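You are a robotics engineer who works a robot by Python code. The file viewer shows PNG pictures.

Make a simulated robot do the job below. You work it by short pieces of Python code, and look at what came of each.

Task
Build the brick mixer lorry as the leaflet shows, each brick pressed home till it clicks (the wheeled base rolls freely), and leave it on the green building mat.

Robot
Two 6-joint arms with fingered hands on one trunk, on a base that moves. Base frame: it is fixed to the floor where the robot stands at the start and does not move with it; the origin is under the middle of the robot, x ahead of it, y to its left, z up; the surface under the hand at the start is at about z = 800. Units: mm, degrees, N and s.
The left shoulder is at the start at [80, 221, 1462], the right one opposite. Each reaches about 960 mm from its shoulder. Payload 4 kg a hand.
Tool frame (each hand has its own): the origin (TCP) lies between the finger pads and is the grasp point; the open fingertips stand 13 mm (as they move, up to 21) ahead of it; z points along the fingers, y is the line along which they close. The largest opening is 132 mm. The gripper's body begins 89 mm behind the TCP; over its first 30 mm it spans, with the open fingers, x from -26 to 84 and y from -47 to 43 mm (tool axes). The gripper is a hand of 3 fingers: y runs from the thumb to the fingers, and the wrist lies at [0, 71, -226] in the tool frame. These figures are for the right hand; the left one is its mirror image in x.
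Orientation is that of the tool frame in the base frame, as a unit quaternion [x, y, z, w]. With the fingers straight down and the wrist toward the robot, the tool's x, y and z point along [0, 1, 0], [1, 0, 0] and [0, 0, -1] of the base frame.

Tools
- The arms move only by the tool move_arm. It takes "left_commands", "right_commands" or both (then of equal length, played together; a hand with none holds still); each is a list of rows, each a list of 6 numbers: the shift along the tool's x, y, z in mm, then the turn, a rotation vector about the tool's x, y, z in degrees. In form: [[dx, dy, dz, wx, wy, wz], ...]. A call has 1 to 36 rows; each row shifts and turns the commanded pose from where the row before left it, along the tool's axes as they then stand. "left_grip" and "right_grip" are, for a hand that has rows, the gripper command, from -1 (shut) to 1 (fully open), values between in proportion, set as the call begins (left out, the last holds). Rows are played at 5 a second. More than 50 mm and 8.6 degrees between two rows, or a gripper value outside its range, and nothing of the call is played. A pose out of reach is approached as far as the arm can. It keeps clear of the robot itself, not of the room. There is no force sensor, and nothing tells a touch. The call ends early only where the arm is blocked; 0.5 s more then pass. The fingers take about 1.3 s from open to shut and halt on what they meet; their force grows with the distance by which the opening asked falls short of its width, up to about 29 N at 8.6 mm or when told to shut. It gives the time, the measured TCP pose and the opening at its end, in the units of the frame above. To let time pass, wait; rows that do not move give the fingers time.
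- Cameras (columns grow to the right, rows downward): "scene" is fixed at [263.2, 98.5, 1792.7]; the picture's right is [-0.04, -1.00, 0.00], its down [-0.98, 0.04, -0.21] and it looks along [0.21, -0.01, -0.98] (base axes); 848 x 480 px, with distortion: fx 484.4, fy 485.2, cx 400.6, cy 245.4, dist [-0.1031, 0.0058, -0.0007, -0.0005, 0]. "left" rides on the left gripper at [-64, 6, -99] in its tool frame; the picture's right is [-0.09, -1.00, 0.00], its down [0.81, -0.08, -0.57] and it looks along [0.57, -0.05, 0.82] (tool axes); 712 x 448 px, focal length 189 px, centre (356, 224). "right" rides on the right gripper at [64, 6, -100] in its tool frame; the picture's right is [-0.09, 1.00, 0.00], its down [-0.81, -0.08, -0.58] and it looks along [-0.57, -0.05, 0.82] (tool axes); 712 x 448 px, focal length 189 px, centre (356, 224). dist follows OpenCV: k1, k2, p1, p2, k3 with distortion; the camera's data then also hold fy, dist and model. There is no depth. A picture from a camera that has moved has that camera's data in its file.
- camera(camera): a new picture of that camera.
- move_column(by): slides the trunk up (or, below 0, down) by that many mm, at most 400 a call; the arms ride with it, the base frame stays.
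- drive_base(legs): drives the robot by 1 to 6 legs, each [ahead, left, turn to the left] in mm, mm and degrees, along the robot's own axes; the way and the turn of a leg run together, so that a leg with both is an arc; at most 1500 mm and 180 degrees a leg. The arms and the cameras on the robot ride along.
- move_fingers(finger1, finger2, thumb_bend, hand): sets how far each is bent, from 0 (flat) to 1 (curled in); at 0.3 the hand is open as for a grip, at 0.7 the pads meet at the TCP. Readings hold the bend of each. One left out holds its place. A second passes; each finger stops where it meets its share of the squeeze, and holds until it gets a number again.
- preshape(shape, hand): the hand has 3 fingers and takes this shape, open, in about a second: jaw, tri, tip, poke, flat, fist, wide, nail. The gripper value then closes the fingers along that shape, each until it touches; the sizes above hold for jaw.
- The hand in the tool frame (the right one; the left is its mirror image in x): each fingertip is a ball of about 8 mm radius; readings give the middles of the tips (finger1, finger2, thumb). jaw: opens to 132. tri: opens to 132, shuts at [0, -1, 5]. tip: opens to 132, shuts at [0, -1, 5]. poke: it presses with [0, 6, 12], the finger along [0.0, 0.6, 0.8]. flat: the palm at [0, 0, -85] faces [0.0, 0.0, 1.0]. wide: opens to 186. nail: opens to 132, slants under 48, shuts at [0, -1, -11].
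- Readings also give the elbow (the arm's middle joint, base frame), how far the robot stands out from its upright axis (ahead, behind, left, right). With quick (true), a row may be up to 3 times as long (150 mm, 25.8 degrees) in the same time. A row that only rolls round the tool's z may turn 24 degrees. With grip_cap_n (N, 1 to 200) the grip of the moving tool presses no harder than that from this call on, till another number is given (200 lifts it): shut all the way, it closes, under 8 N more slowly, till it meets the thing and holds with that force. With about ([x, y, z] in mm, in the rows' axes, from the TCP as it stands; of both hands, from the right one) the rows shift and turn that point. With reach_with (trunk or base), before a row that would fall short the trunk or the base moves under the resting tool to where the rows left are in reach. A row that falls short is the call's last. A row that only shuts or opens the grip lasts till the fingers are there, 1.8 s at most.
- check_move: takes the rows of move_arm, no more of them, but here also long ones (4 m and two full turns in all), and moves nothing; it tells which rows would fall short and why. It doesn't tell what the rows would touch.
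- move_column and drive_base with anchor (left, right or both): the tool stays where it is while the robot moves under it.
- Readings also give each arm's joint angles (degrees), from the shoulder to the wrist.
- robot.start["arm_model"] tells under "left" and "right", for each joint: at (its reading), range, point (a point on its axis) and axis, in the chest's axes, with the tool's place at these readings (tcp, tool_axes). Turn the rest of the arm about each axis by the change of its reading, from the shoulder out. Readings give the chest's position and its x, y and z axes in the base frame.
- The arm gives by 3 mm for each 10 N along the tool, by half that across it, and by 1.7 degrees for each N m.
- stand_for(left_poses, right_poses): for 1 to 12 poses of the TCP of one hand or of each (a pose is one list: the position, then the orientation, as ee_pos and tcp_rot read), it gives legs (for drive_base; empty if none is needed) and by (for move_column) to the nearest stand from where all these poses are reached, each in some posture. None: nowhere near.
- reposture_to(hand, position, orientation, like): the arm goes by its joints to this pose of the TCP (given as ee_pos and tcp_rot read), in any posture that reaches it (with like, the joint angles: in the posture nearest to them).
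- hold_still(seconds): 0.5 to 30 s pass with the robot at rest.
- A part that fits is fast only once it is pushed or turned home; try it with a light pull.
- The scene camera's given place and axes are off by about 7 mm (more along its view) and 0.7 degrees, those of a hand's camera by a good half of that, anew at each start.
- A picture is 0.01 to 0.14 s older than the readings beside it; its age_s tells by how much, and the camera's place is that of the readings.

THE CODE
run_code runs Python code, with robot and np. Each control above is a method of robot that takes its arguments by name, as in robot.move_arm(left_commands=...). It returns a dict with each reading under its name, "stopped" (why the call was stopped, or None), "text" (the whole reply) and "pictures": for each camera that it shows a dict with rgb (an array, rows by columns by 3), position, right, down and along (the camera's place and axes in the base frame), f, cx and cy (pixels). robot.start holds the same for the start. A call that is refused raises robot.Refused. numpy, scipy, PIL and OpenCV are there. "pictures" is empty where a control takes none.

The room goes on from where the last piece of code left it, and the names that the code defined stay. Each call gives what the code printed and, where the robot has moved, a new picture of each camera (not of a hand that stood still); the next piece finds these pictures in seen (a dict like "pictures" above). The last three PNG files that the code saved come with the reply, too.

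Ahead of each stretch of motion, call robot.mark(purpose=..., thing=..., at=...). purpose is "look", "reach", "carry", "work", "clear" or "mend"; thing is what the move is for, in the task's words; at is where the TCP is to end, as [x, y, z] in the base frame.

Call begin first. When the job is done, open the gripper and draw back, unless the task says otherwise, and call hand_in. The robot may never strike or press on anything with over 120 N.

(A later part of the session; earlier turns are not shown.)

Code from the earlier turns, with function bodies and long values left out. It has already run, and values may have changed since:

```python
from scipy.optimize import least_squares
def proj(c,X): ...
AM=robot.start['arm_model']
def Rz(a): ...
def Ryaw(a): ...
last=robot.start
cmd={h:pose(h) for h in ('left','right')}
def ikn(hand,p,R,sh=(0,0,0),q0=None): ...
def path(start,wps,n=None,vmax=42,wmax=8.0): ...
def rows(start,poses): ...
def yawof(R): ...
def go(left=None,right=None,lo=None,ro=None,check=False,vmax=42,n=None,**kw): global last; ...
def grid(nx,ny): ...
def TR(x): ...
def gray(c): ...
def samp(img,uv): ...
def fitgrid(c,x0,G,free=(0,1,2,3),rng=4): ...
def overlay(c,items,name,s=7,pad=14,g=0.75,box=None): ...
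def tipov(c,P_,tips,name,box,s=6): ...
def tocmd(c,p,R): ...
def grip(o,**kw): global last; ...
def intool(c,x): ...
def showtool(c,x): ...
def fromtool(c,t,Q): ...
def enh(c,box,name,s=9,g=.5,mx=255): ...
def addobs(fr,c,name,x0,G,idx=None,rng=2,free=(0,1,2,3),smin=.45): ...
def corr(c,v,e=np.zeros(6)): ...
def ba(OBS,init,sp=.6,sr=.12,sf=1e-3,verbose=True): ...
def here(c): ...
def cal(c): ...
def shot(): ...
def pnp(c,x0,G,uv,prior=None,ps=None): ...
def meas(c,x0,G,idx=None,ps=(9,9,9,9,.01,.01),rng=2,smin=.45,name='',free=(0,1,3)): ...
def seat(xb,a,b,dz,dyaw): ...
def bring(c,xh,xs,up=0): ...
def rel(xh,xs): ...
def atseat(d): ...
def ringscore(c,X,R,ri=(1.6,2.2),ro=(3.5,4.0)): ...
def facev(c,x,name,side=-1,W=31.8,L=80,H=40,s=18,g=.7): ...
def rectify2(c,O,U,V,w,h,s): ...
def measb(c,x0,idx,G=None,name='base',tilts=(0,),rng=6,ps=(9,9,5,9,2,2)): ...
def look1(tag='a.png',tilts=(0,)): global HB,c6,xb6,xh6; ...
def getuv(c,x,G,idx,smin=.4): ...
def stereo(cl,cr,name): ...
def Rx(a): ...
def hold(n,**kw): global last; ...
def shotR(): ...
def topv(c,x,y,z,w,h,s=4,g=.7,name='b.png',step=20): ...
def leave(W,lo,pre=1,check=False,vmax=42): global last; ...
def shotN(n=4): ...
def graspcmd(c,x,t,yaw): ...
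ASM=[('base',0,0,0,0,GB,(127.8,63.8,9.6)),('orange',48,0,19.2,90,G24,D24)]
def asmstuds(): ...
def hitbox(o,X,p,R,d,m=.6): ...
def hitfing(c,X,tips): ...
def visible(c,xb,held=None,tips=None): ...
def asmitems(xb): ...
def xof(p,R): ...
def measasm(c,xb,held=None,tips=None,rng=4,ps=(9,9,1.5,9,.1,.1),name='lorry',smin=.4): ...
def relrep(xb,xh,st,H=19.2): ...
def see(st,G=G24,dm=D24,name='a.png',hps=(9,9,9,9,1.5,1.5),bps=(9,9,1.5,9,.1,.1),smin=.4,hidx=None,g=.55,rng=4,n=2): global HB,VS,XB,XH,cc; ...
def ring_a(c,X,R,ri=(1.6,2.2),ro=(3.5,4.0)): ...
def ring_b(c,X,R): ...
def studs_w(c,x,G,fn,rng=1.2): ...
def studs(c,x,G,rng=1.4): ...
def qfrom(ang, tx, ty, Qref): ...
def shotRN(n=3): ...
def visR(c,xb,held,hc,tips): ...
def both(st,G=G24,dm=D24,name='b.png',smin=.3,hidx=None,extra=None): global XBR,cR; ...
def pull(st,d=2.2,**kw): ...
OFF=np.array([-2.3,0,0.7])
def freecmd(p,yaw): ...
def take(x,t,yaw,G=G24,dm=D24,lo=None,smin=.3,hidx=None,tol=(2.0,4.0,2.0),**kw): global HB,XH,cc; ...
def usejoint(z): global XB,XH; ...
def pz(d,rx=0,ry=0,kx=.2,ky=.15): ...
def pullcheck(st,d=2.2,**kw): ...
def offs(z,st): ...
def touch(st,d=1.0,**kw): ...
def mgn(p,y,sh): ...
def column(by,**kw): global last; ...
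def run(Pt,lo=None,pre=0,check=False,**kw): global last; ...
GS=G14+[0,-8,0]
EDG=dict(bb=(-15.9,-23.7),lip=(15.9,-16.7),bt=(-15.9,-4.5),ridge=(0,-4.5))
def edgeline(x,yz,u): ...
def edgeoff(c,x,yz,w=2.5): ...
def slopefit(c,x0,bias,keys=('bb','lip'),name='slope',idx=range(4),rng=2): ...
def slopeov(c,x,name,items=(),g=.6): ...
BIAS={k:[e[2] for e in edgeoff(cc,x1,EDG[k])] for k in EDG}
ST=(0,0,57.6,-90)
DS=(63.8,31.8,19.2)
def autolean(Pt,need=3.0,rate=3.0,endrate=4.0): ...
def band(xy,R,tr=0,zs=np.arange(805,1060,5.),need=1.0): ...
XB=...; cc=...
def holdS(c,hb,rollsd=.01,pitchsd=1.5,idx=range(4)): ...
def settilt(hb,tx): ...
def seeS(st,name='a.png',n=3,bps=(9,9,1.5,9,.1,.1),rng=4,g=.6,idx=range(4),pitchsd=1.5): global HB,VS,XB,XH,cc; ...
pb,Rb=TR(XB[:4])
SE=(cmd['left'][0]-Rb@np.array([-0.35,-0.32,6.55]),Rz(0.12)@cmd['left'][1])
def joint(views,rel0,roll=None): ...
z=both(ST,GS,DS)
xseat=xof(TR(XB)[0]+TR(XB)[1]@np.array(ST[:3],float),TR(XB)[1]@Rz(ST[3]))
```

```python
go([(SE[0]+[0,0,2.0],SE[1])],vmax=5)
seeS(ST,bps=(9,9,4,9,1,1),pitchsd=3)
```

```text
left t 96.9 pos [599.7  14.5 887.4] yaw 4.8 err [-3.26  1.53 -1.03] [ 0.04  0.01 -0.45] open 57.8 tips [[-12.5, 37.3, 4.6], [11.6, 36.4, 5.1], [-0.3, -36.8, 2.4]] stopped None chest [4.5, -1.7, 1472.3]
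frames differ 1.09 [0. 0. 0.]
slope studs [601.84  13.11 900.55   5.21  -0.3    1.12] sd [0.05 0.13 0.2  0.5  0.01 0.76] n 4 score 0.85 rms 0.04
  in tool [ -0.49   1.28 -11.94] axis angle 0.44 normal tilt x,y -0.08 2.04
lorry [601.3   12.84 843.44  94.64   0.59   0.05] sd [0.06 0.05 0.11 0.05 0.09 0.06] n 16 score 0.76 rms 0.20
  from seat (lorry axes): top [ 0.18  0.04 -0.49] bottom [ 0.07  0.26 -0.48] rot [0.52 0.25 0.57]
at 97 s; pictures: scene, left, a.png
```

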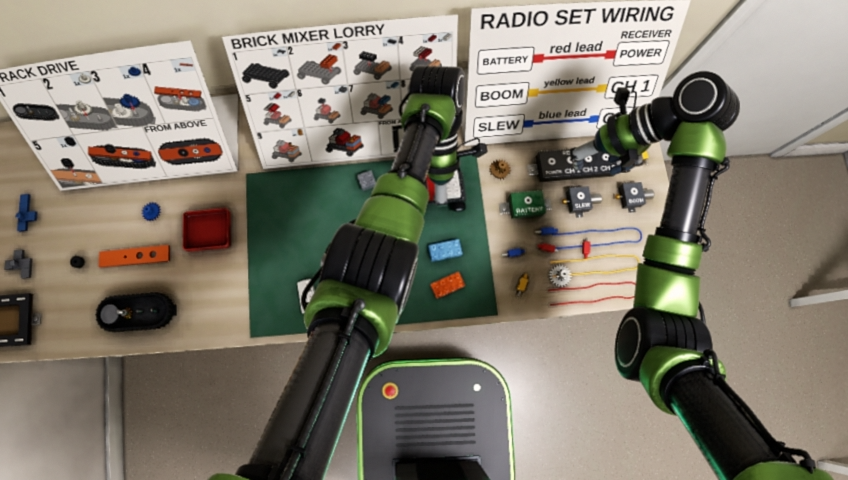

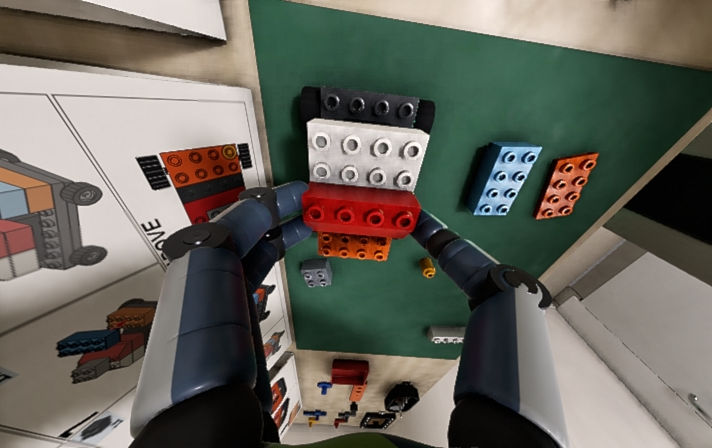

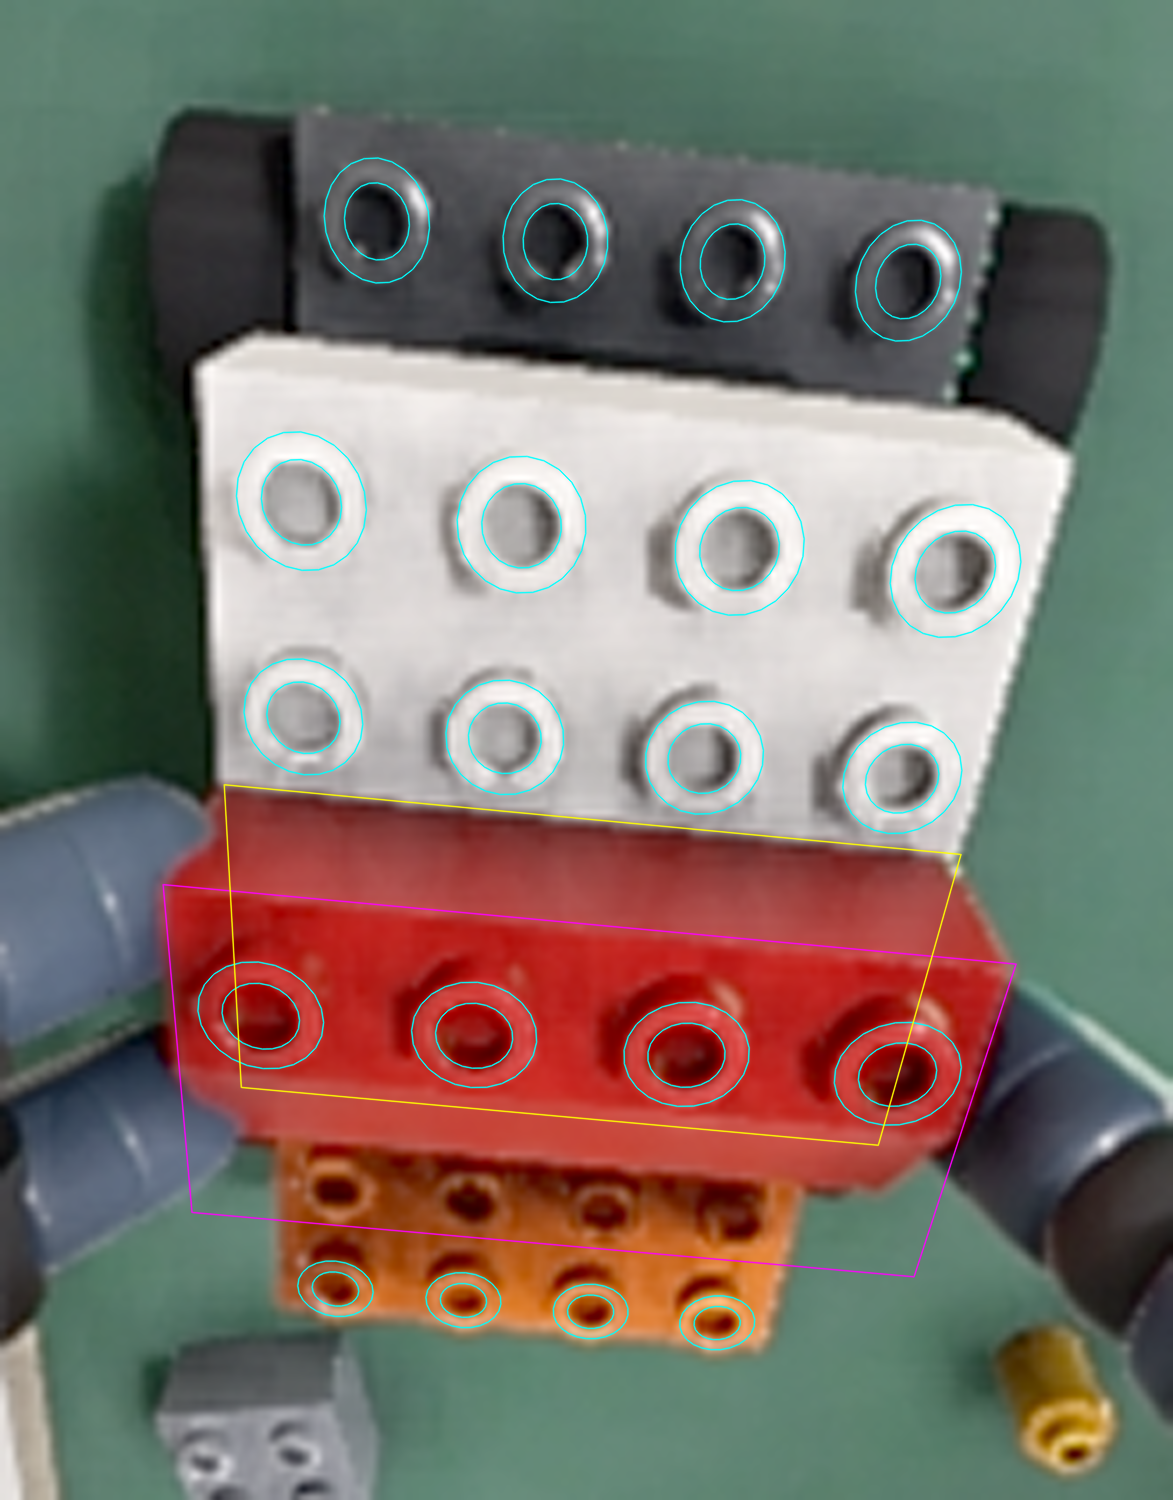

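```python
ASM.append(('redslope',0,0,57.6,-90,GS,DS))
print(AM['left']['range'], last['left_joint angles'], last['trunk travel left (down, up)'])
for tr in (90,100,112):
    print(tr,'pick',band(np.array([387,281.6]),Ryaw(9.2),tr=tr,zs=np.arange(780,1000,5.)))
```

```text
[[-107.0, 107.0], [-66.0, 124.0], [0.0, 0.0], [2.0, 147.0], [-164.0, 164.0], [-115.0, 115.0], [-172.0, 172.0]] [-18.8, 45.2, 0.0, 31.1, 16.2, -111.9, 24.6] [-724.0, 116.0]
90 pick (np.float64(780.0), np.float64(830.0))
100 pick (np.float64(780.0), np.float64(840.0))
112 pick (np.float64(780.0), np.float64(855.0))
at 97 s; pictures: none, as the robot has not moved
```

```python
robot.mark(purpose='clear',thing='red slope brick',at=[600,13,995])
go([(SE[0]+[0,0,-0.9],SE[1])],n=1)
grip(82)
column(108)
cc=shotN(2); XB=np.array([601.4,12.3,841.3,94.7,0,0]); XB,VS=measasm(cc,XB,None,last['left_fingertips']); overlay(cc,[(XB,VS,None)],'a.png',s=12,pad=20)
p0,R0=cmd['left']
W=[(np.array([545,85,945.]),Ryaw(6)),(np.array([440,225,878.]),Ryaw(8.5)),freecmd([387,281,849],9.2)]
Pt=autolean(path(cmd['left'],W),need=1.0)
for p,R in Pt: print(p.round(0),band(p[:2],Ryaw(yawof(R))))
run(Pt,check=True)
```

```text
left t 97.4 pos [599.8  13.4 886.2] yaw 4.8 err [-3.16  0.43  0.67] [-0.04 -0.08 -0.45] open 57.8 tips [[-12.5, 37.3, 4.6], [11.6, 36.4, 5.1], [-0.3, -36.8, 2.4]] stopped None chest [4.1, -1.8, 1472.4]
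left t 98.6 pos [601.4  13.7 884.6] yaw 4.8 err [-1.56  0.73 -0.93] [-0.12  0.   -0.45] open 80.8 tips [[-12.8, 49.3, 5.2], [12.2, 48.9, 4.9], [-0.6, -50.4, 4.2]] stopped None chest [4.6, -1.7, 1472.3]
left t 100.4 pos [599.4  14.  992.5] yaw 4.8 err [-3.56  1.03 -1.03] [ 0.04  0.01 -0.45] open 80.9 tips [[-12.8, 49.3, 5.2], [12.2, 48.9, 4.9], [-0.6, -50.4, 4.2]] stopped None chest [5.6, -0.2, 1579.3]
[-832.0, 8.0]
frames differ 7.95 [0. 0. 0.]
lorry [600.18  13.47 841.57  94.66   0.07  -0.19] sd [0.06 0.07 0.22 0.06 0.08 0.08] n 22 score 0.68 rms 0.10
need [0. 8. 9. 9. 9. 8. 6. 4. 1. 0.] lean [5. 8. 9. 9. 9. 8. 6. 4. 1. 0.]
[591.  27. 983.] (np.float64(970.0), np.float64(990.0))
[567.  57. 962.] (np.float64(920.0), np.float64(955.0))
[543.  87. 944.] (np.float64(885.0), np.float64(930.0))
[520. 119. 927.] (np.float64(850.0), np.float64(905.0))
[496. 151. 912.] (np.float64(825.0), np.float64(890.0))
[472. 184. 898.] (np.float64(805.0), np.float64(875.0))
[448. 216. 883.] (np.float64(805.0), np.float64(865.0))
[422. 246. 867.] (np.float64(805.0), np.float64(855.0))
[400. 269. 855.] (np.float64(805.0), np.float64(850.0))
[389. 281. 848.] (np.float64(805.0), np.float64(850.0))
10 rows, max turn 4.805678701710959 every row is in reach
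left fingertips at the last pose, as now bent (base frame): [[438.0, 279.0, 844.0], [435.0, 303.0, 844.0], [339.0, 275.0, 845.0]]
at 100 s; pictures: scene, right, left, a.png
```

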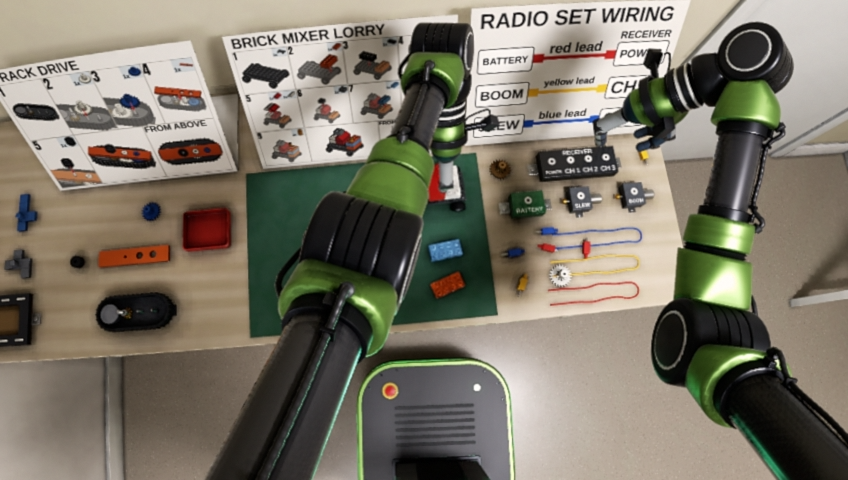

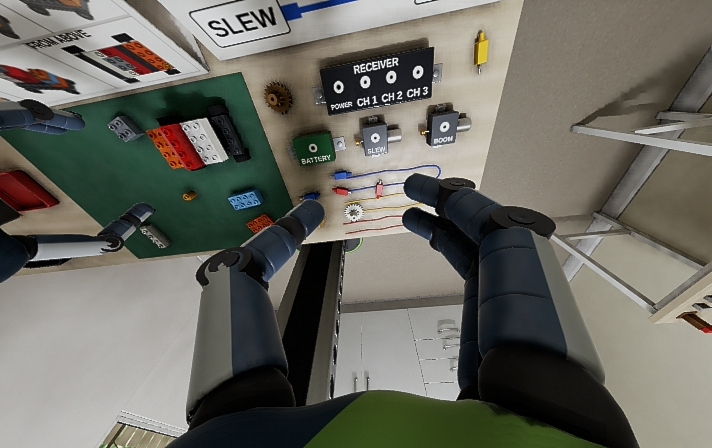

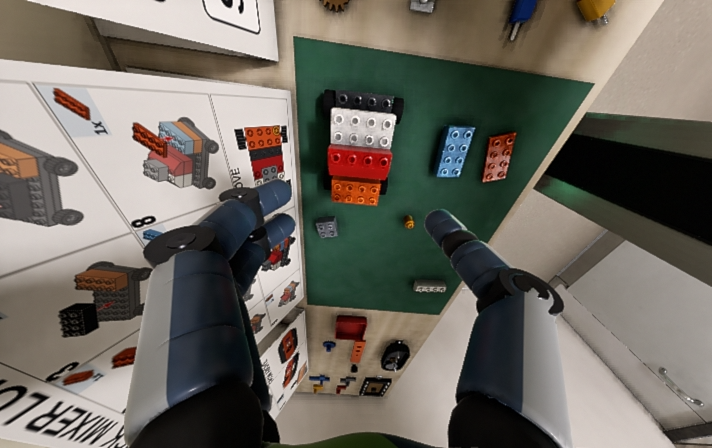

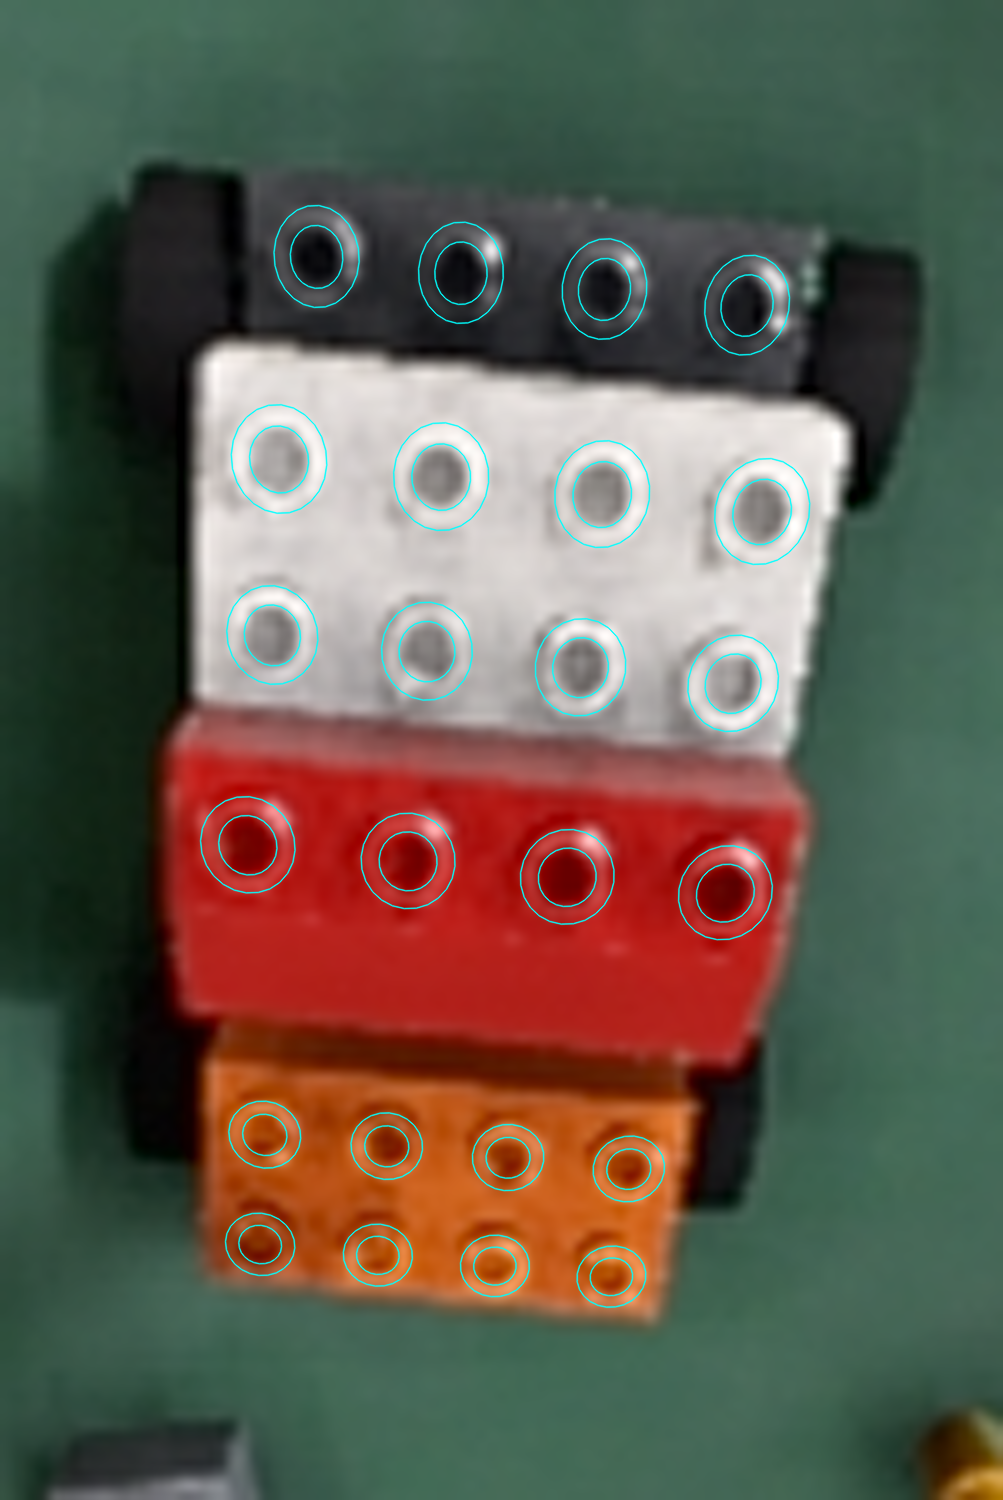

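```python
robot.mark(purpose='reach',thing='white slope brick',at=[387,281,818])
run(Pt)
cc=shotN(3)
x1=meas(cc,[387,281.6,828.0,9.2],GS,ps=(9,9,1.5,9,.01,.01),name='white slope',rng=5,smin=.3); showtool(cc,x1); slopeov(cc,x1,'a.png',g=1.0)
```

```text
left t 103.7 pos [389.2 285.  847.5] yaw 8.9 err [-0.1  4.  -0.8] [ 0.25 -0.06 -0.28] open 80.9 tips [[-12.8, 49.3, 5.2], [12.2, 48.9, 4.9], [-0.6, -50.4, 4.2]] stopped None chest [3.3, 0.4, 1578.8]
frames differ 6.74 [0. 0. 0.]
white slope [387.13 281.25 827.32   9.16   0.    -0.  ] sd [0.08 0.15 0.32 0.18 0.01 0.01] n 4 score 0.96 rms 0.06
  in tool [-1.48 -1.36 19.47] axis angle 0.33 normal tilt x,y 0.54 0.10
at 104 s; pictures: scene, left, a.png
```

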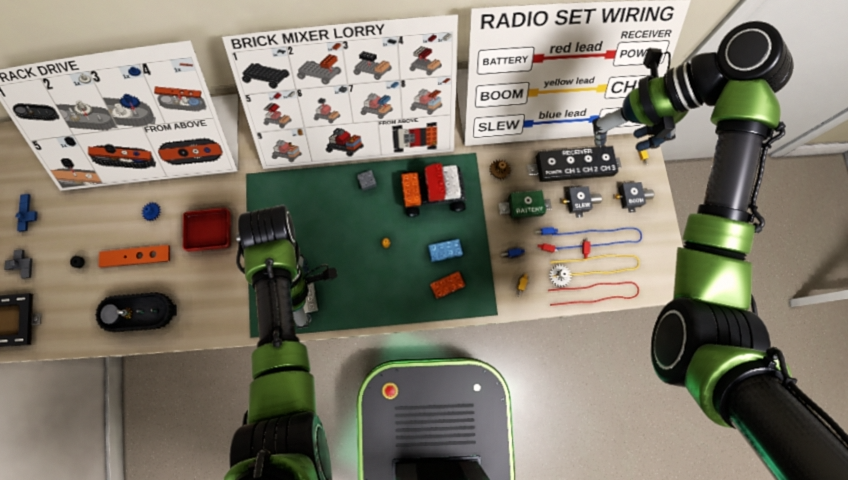

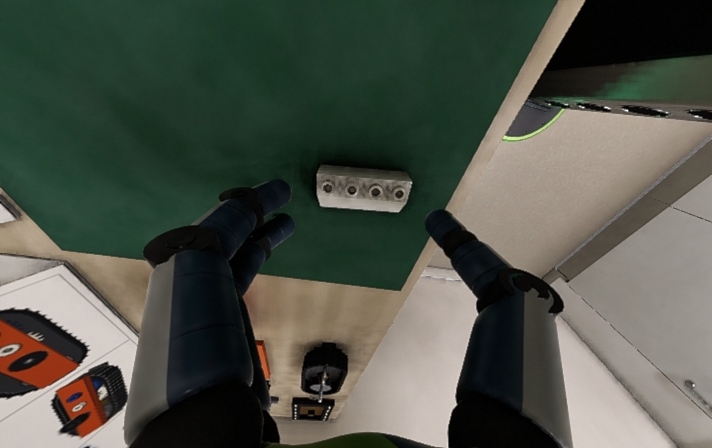

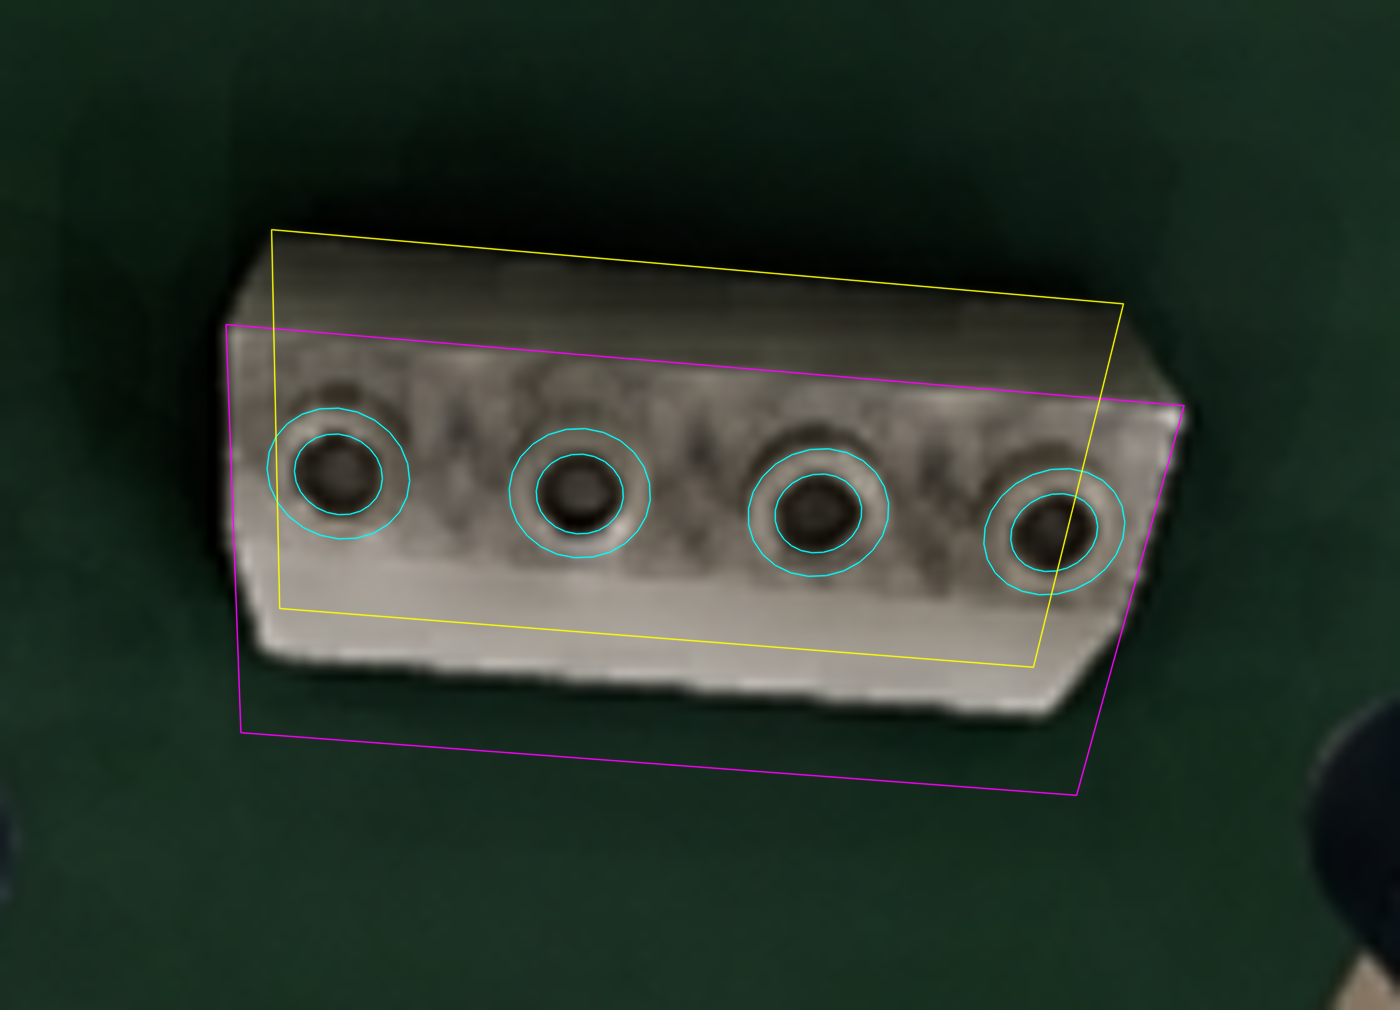

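```python
go([graspcmd(cc,x1,(-1.2,1.2,-10.0),9.16)],vmax=16)
cc=shotN(3); x1=meas(cc,x1,GS,ps=(9,9,1.5,9,.01,.01),name='white slope',rng=3,smin=.3); showtool(cc,x1); slopeov(cc,x1,'a.png',g=.9)
BIASR=BIAS; BIAS={k:[e[2] for e in edgeoff(cc,x1,EDG[k])] for k in EDG}; print(BIAS)
```

```text
left t 104.5 pos [386.2 283.1 817.7] yaw 9.4 err [-0.62  2.59 -1.12] [ 0.21  0.12 -0.12] open 80.9 tips [[-12.8, 49.3, 5.2], [12.2, 48.9, 4.9], [-0.6, -50.4, 4.2]] stopped None chest [3.7, 0.6, 1578.8]
frames differ 3.76 [0. 0. 0.]
white slope [388.02 283.2  828.77   9.13  -0.    -0.  ] sd [0.06 0.13 0.2  0.15 0.01 0.01] n 4 score 0.96 rms 0.05
  in tool [-1.56  1.18 -8.71] axis angle -0.20 normal tilt x,y -0.04 -0.11
{'bb': [np.float64(0.8878894766606911), np.float64(0.8928560904548829)], 'lip': [np.float64(0.6681493569901293), np.float64(0.7567932702356414)], 'bt': [np.float64(0.3440798887278344), np.float64(0.1823036050680535)], 'ridge': [np.float64(-0.009525798925700994), np.float64(-0.3253382833215832)]}
at 105 s; pictures: scene, left, a.png
```

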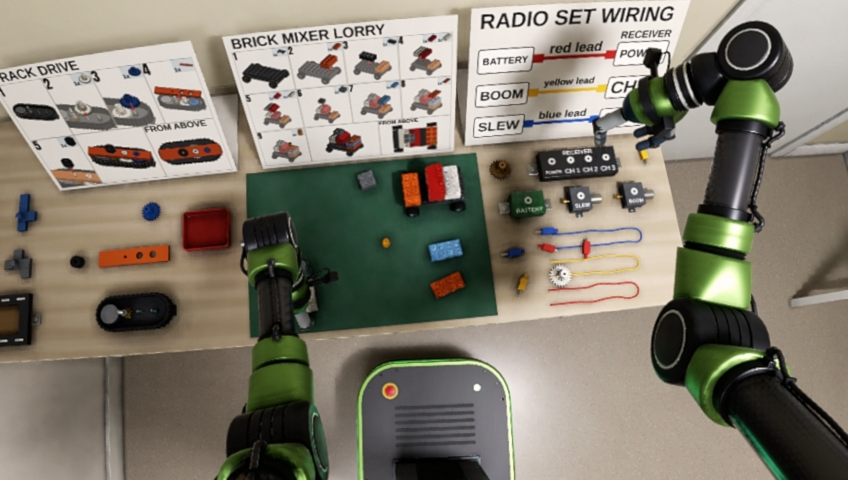

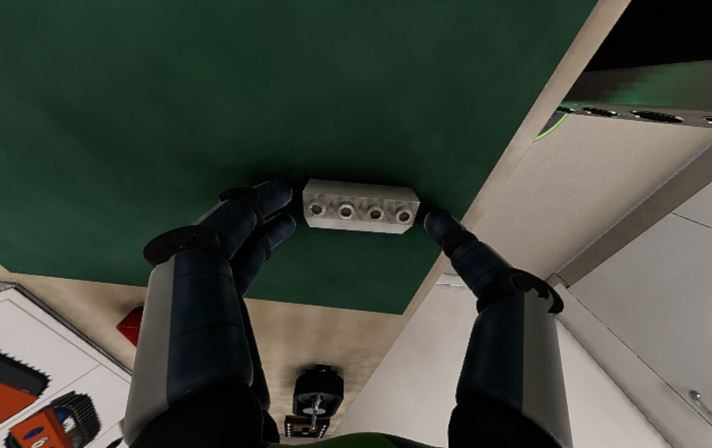

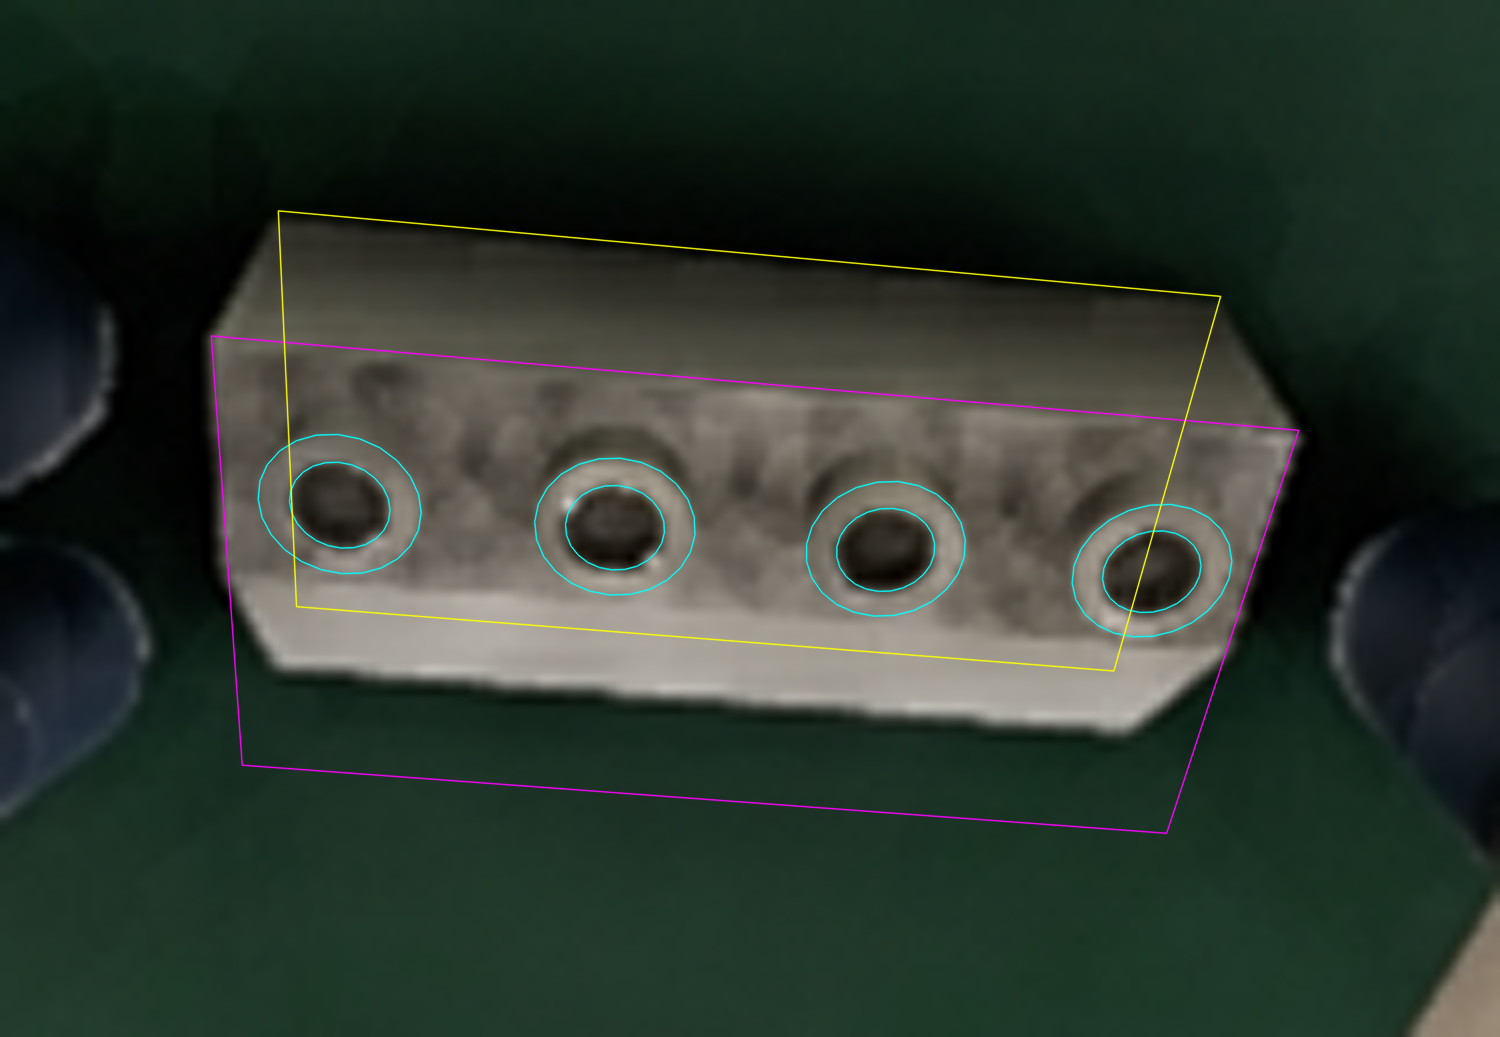

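```python
go([(cmd['left'][0]+cmd['left'][1]@np.array([-0.3,0,1.3]),cmd['left'][1])],n=1)
grip(0)
cc=shotN(3); XH=slopefit(cc,x1,BIAS); showtool(cc,XH); HB=intool(cc,XH); slopeov(cc,XH,'a.png',g=.9)
ST=(-32,0,57.6,90); XB=np.array([600.5,13,841.3,94.7,0,0])
xs=seat(XB,*ST); SE=bring(cc,XH,xs); print(SE[0],yawof(SE[1]))
print(band(SE[0][:2],SE[1]))
```

```text
left t 105.2 pos [384.4 283.3 817.5] yaw 9.4 err [-2.47  3.1  -0.02] [ 0.23 -0.04 -0.12] open 80.9 tips [[-12.8, 49.3, 5.2], [12.2, 48.9, 4.9], [-0.6, -50.4, 4.2]] stopped None chest [3.5, 0.5, 1578.8]
left t 106.7 pos [384.1 283.3 817.6] yaw 9.4 err [-2.77  3.1   0.08] [ 0.39 -0.03 -0.12] open 57.8 tips [[-12.0, 37.5, 5.6], [11.9, 38.0, 5.6], [0.5, -36.5, 3.3]] stopped None chest [3.2, 0.4, 1578.8]
frames differ 4.0 [0. 0. 0.]
slope studs [387.79 281.31 829.93   8.75  -0.     0.13] sd [0.06 0.13 0.21 0.45 0.01 0.69] n 4 score 0.96 rms 0.05
slope [387.78 281.32 829.86   8.86  -0.39   0.28] edge res px [-0.04 -0.01  0.12 -0.09]
  in tool [ -1.7    2.1  -10.98] axis angle -0.55 normal tilt x,y 0.36 0.18
[606.8  -22.91 886.56] -174.63058251196458
(np.float64(855.0), np.float64(1055.0))
at 107 s; pictures: scene, left, a.png
```

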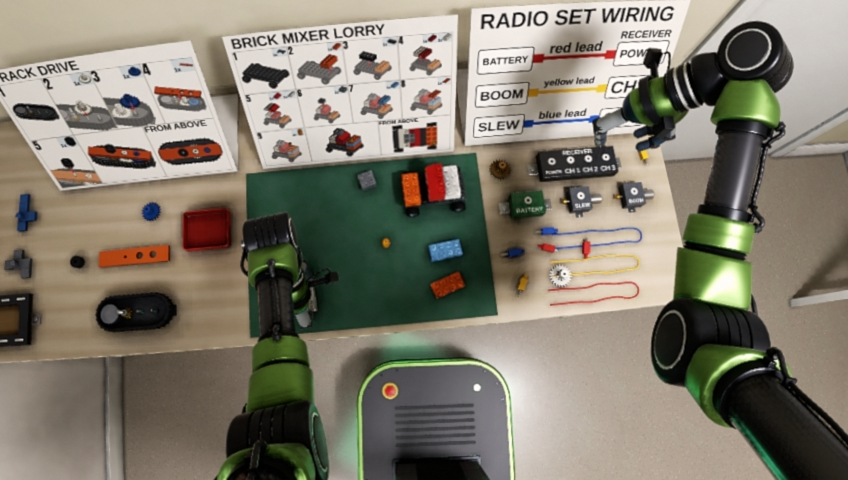

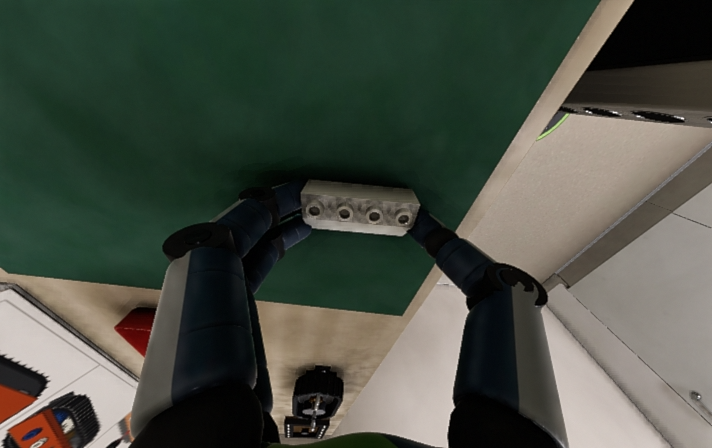

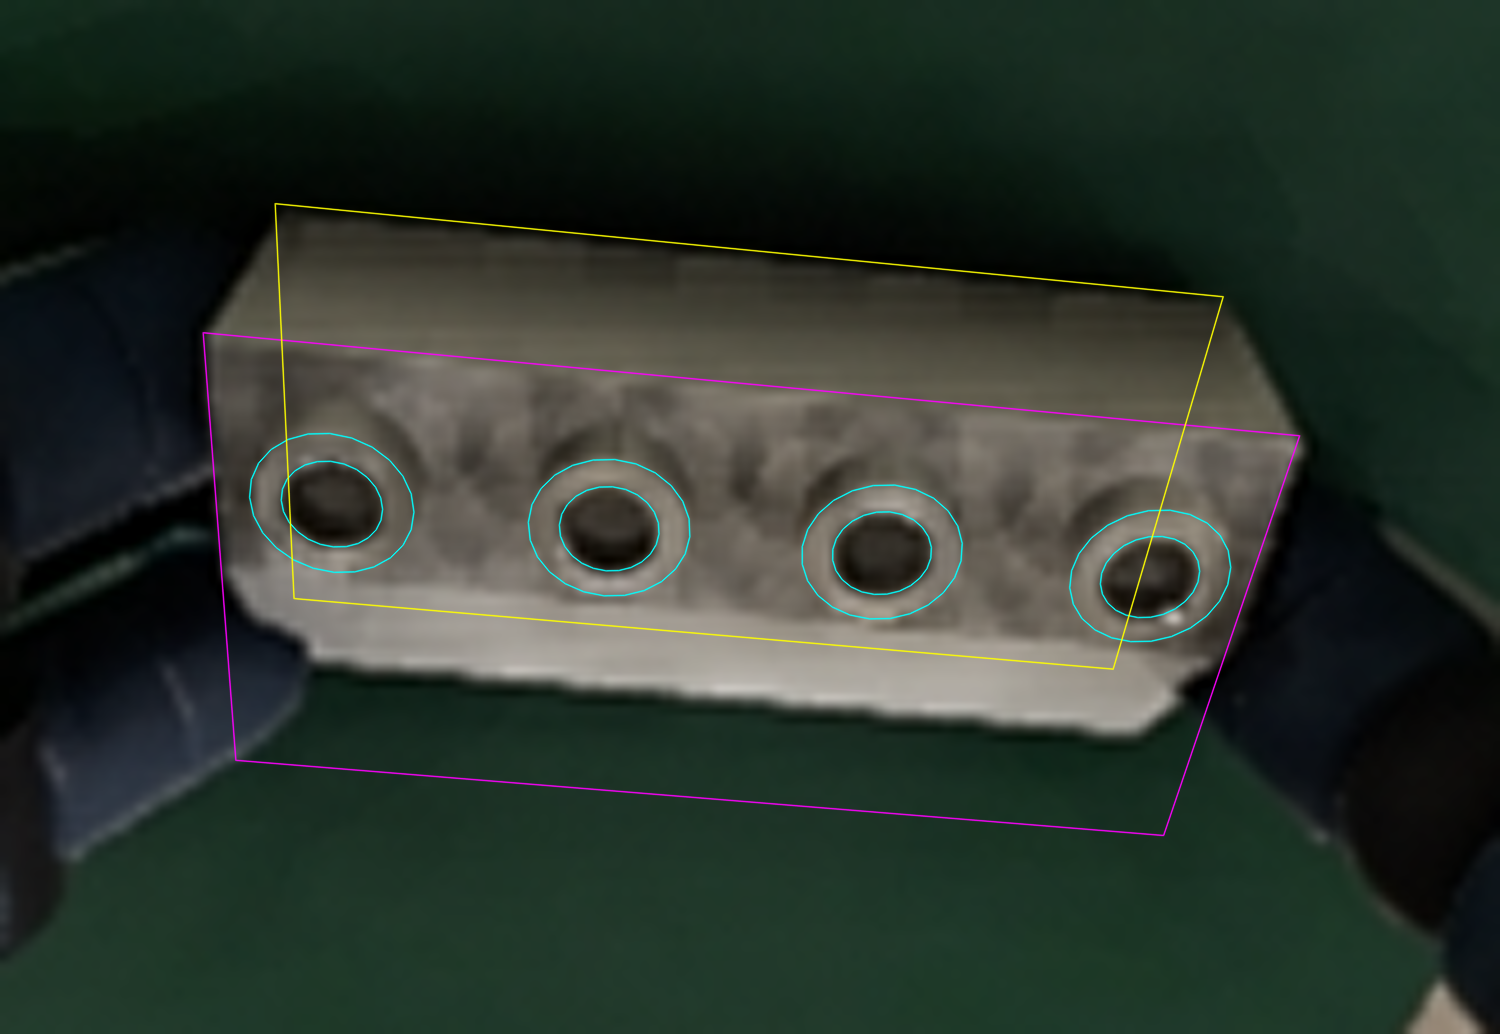

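```python
def band2(xy,yaw,tr,zs=np.arange(790,1000,5.),need=1.0):
    R=Ryaw(yaw); ok=[]; q=np.array([-20,45,0,60,10,-90,((yaw+20+180)%360)-180.])
    for z in zs[::-1]:
        s=q.copy(); s[3]=max(s[3],35); q1,e,mg=ikn('left',np.r_[xy,z]+OFF,R,sh=(0,0,tr),q0=s)
        if e<.5: q=q1
        if e<.5 and q1[3]>12 and mg>need: ok.append(z)
    return (int(min(ok)),int(max(ok))) if ok else None
for T in (70,80,90,100,116):
    tr=T-116
    print(T,'grey',band2([630.7,153.5],-162,tr),'blue',band2([472.7,-5.5],-81.5,tr),'plate',band2([401.5,-6.75],-68,tr),'beacon',band2([493.5,117],-130,tr),'rear',band2([603,-20],-175.3,tr),'cab',band2([597,61],-175.3,tr))
```

```text
70 grey (790, 995) blue (790, 905) plate (790, 845) beacon (790, 995) rear (805, 995) cab (790, 995)
80 grey (790, 995) blue (800, 915) plate (790, 855) beacon (790, 995) rear (815, 995) cab (790, 995)
90 grey (800, 995) blue (810, 925) plate (790, 865) beacon (790, 995) rear (825, 995) cab (790, 995)
100 grey (810, 995) blue (820, 935) plate (790, 875) beacon (790, 995) rear (835, 995) cab (795, 995)
116 grey (825, 995) blue (835, 950) plate (795, 890) beacon (790, 995) rear (850, 995) cab (815, 995)
at 107 s; pictures: none, as the robot has not moved
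```

```python
p0,R0=cmd['left']
W=[(p0+[2,-3,22],Rz(-6)@R0),(np.array([440,200,880.]),Ryaw(-55)),(np.array([530,70,935.]),Ryaw(-120)),(SE[0]+[0,-1.5,36+30],SE[1])]
Pt=autolean(path(cmd['left'],W),need=1.5)
robot.mark(purpose='carry',thing='white slope brick',at=[604,-20,887])
if run(Pt):
    column(-36)
    cc=shotN(3); XH=slopefit(cc,fromtool(cc,*HB),BIAS); showtool(cc,XH); HB0=HB; HB=intool(cc,XH)
    XB,VS=measasm(cc,XB,(XH,DS),last['left_fingertips'],rng=5); relrep(XB,XH,ST)
    slopeov(cc,XH,'a.png',[(XB,VS,None)],g=.9)
```

```text
need [0. 0. 0. 0. 0. 0. 0. 0. 0. 0. 0. 0. 0. 0. 0. 0. 0. 0. 0. 0. 0. 0. 0. 0.] lean [0. 0. 0. 0. 0. 0. 0. 0. 0. 0. 0. 0. 0. 0. 0. 0. 0. 0. 0. 0. 0. 0. 0. 0.]
left t 113.2 pos [602.4 -24.1 950.4] yaw -174.9 err [-4.4   0.31 -2.16] [ 0.03 -0.34 -0.26] open 57.7 tips [[-12.0, 37.5, 5.6], [11.9, 38.0, 5.6], [0.5, -36.5, 3.3]] stopped None chest [4.6, -1.6, 1578.2]
left t 114.4 pos [602.3 -23.7 916.6] yaw -174.9 err [-4.5   0.71  0.04] [ 0.11 -0.26 -0.26] open 57.7 tips [[-12.0, 37.5, 5.6], [11.9, 38.0, 5.6], [0.5, -36.5, 3.3]] stopped None chest [5.2, -1.3, 1543.8]
[-796.0, 44.0]
frames differ 5.34 [0. 0. 0.]
slope studs [ 600.94  -24.27  927.02 -175.34   -0.49    0.86] sd [0.06 0.13 0.21 0.46 0.01 0.7 ] n 4 score 0.99 rms 0.08
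slope [ 600.93  -24.2   926.99 -175.31   -1.32    0.95] edge res px [-0.19 -0.16  0.21  0.04]
  in tool [ -1.48   1.93 -10.73] axis angle -0.37 normal tilt x,y 1.18 0.98
lorry [599.24  12.13 840.52  94.64   0.31   0.06] sd [0.08 0.04 0.16 0.06 0.11 0.09] n 13 score 0.76 rms 0.15
  from seat (lorry axes): top [-4.45  1.72 28.81] bottom [-3.88  1.2  28.83] rot [-1.26 -1.38  0.05]
at 114 s; pictures: scene, right, left, a.png
```

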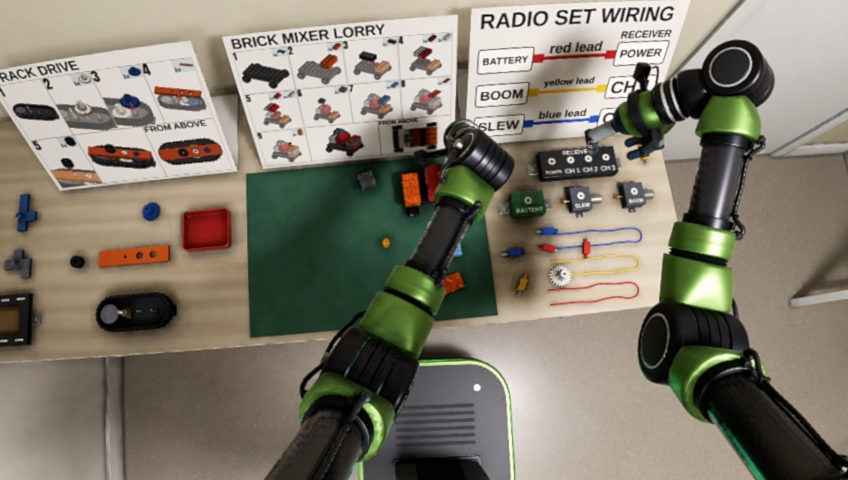

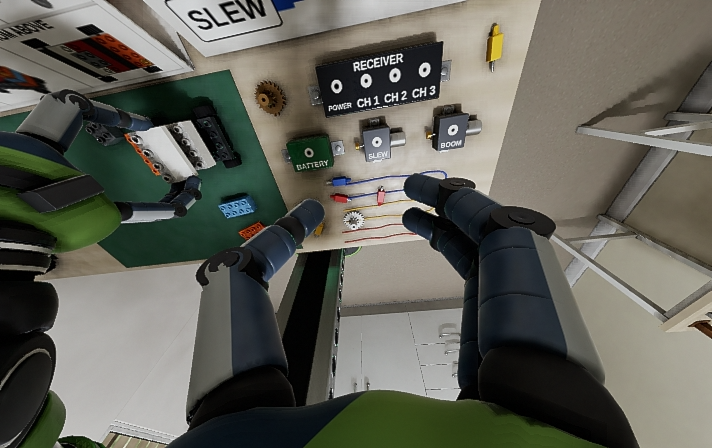

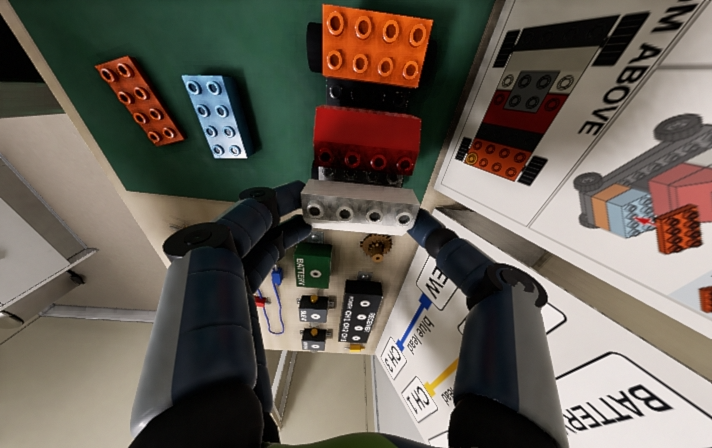

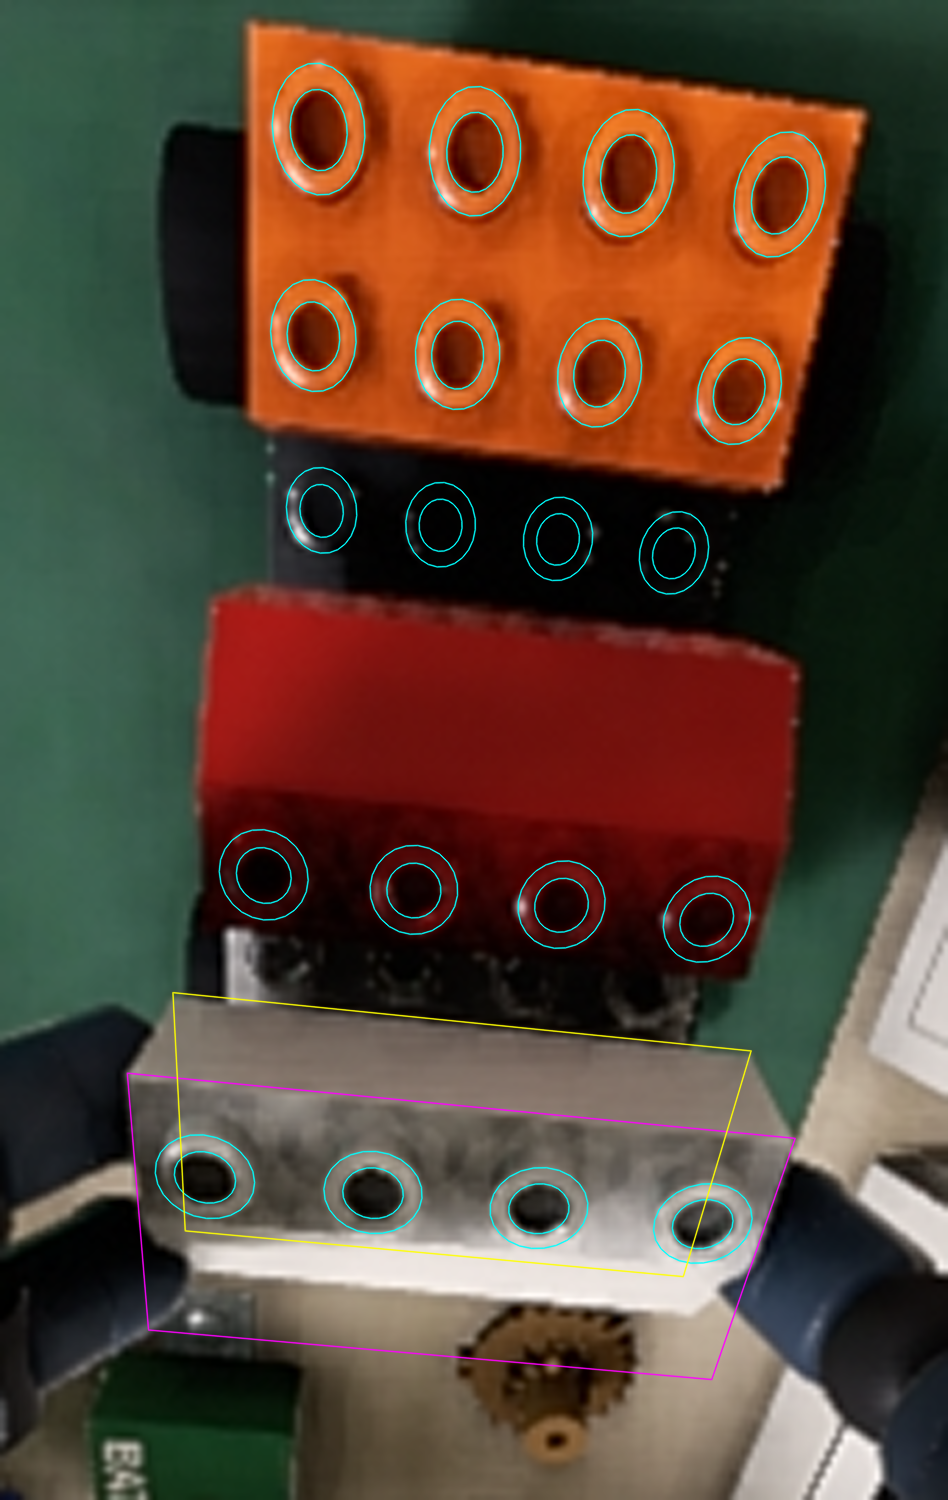

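```python
HB=settilt(HB,0.4); XH=holdS(cc,HB); showtool(cc,XH); HB=intool(cc,XH); relrep(XB,XH,ST)
z=both(ST,GS,DS); print(offs(z,ST))
```

```text
slope studs [ 600.94  -24.26  927.01 -175.24   -0.53    1.05] sd [0.06 0.13 0.2  0.45 0.01 0.69] n 4 score 0.99 rms 0.07
  in tool [ -1.42   1.92 -10.76] axis angle -0.29 normal tilt x,y 0.40 1.08
  from seat (lorry axes): top [-4.51  1.71 28.84] bottom [-4.26  1.15 28.85] rot [-1.36 -0.6   0.13]
R lorry [600.01   6.53 840.76  94.57   0.87  -0.47] sd [0.59 0.79 1.41 0.51 0.36 0.52] n 8 score 0.83 rms 0.11
rel [-36.37   1.85  86.77  90.14   0.     1.5 ] sd [0.13 0.11 0.21 0.2  0.01 0.29] rms 0.12040996505131679
[-4.37  1.85 29.17]
at 114 s; pictures: b.png
```

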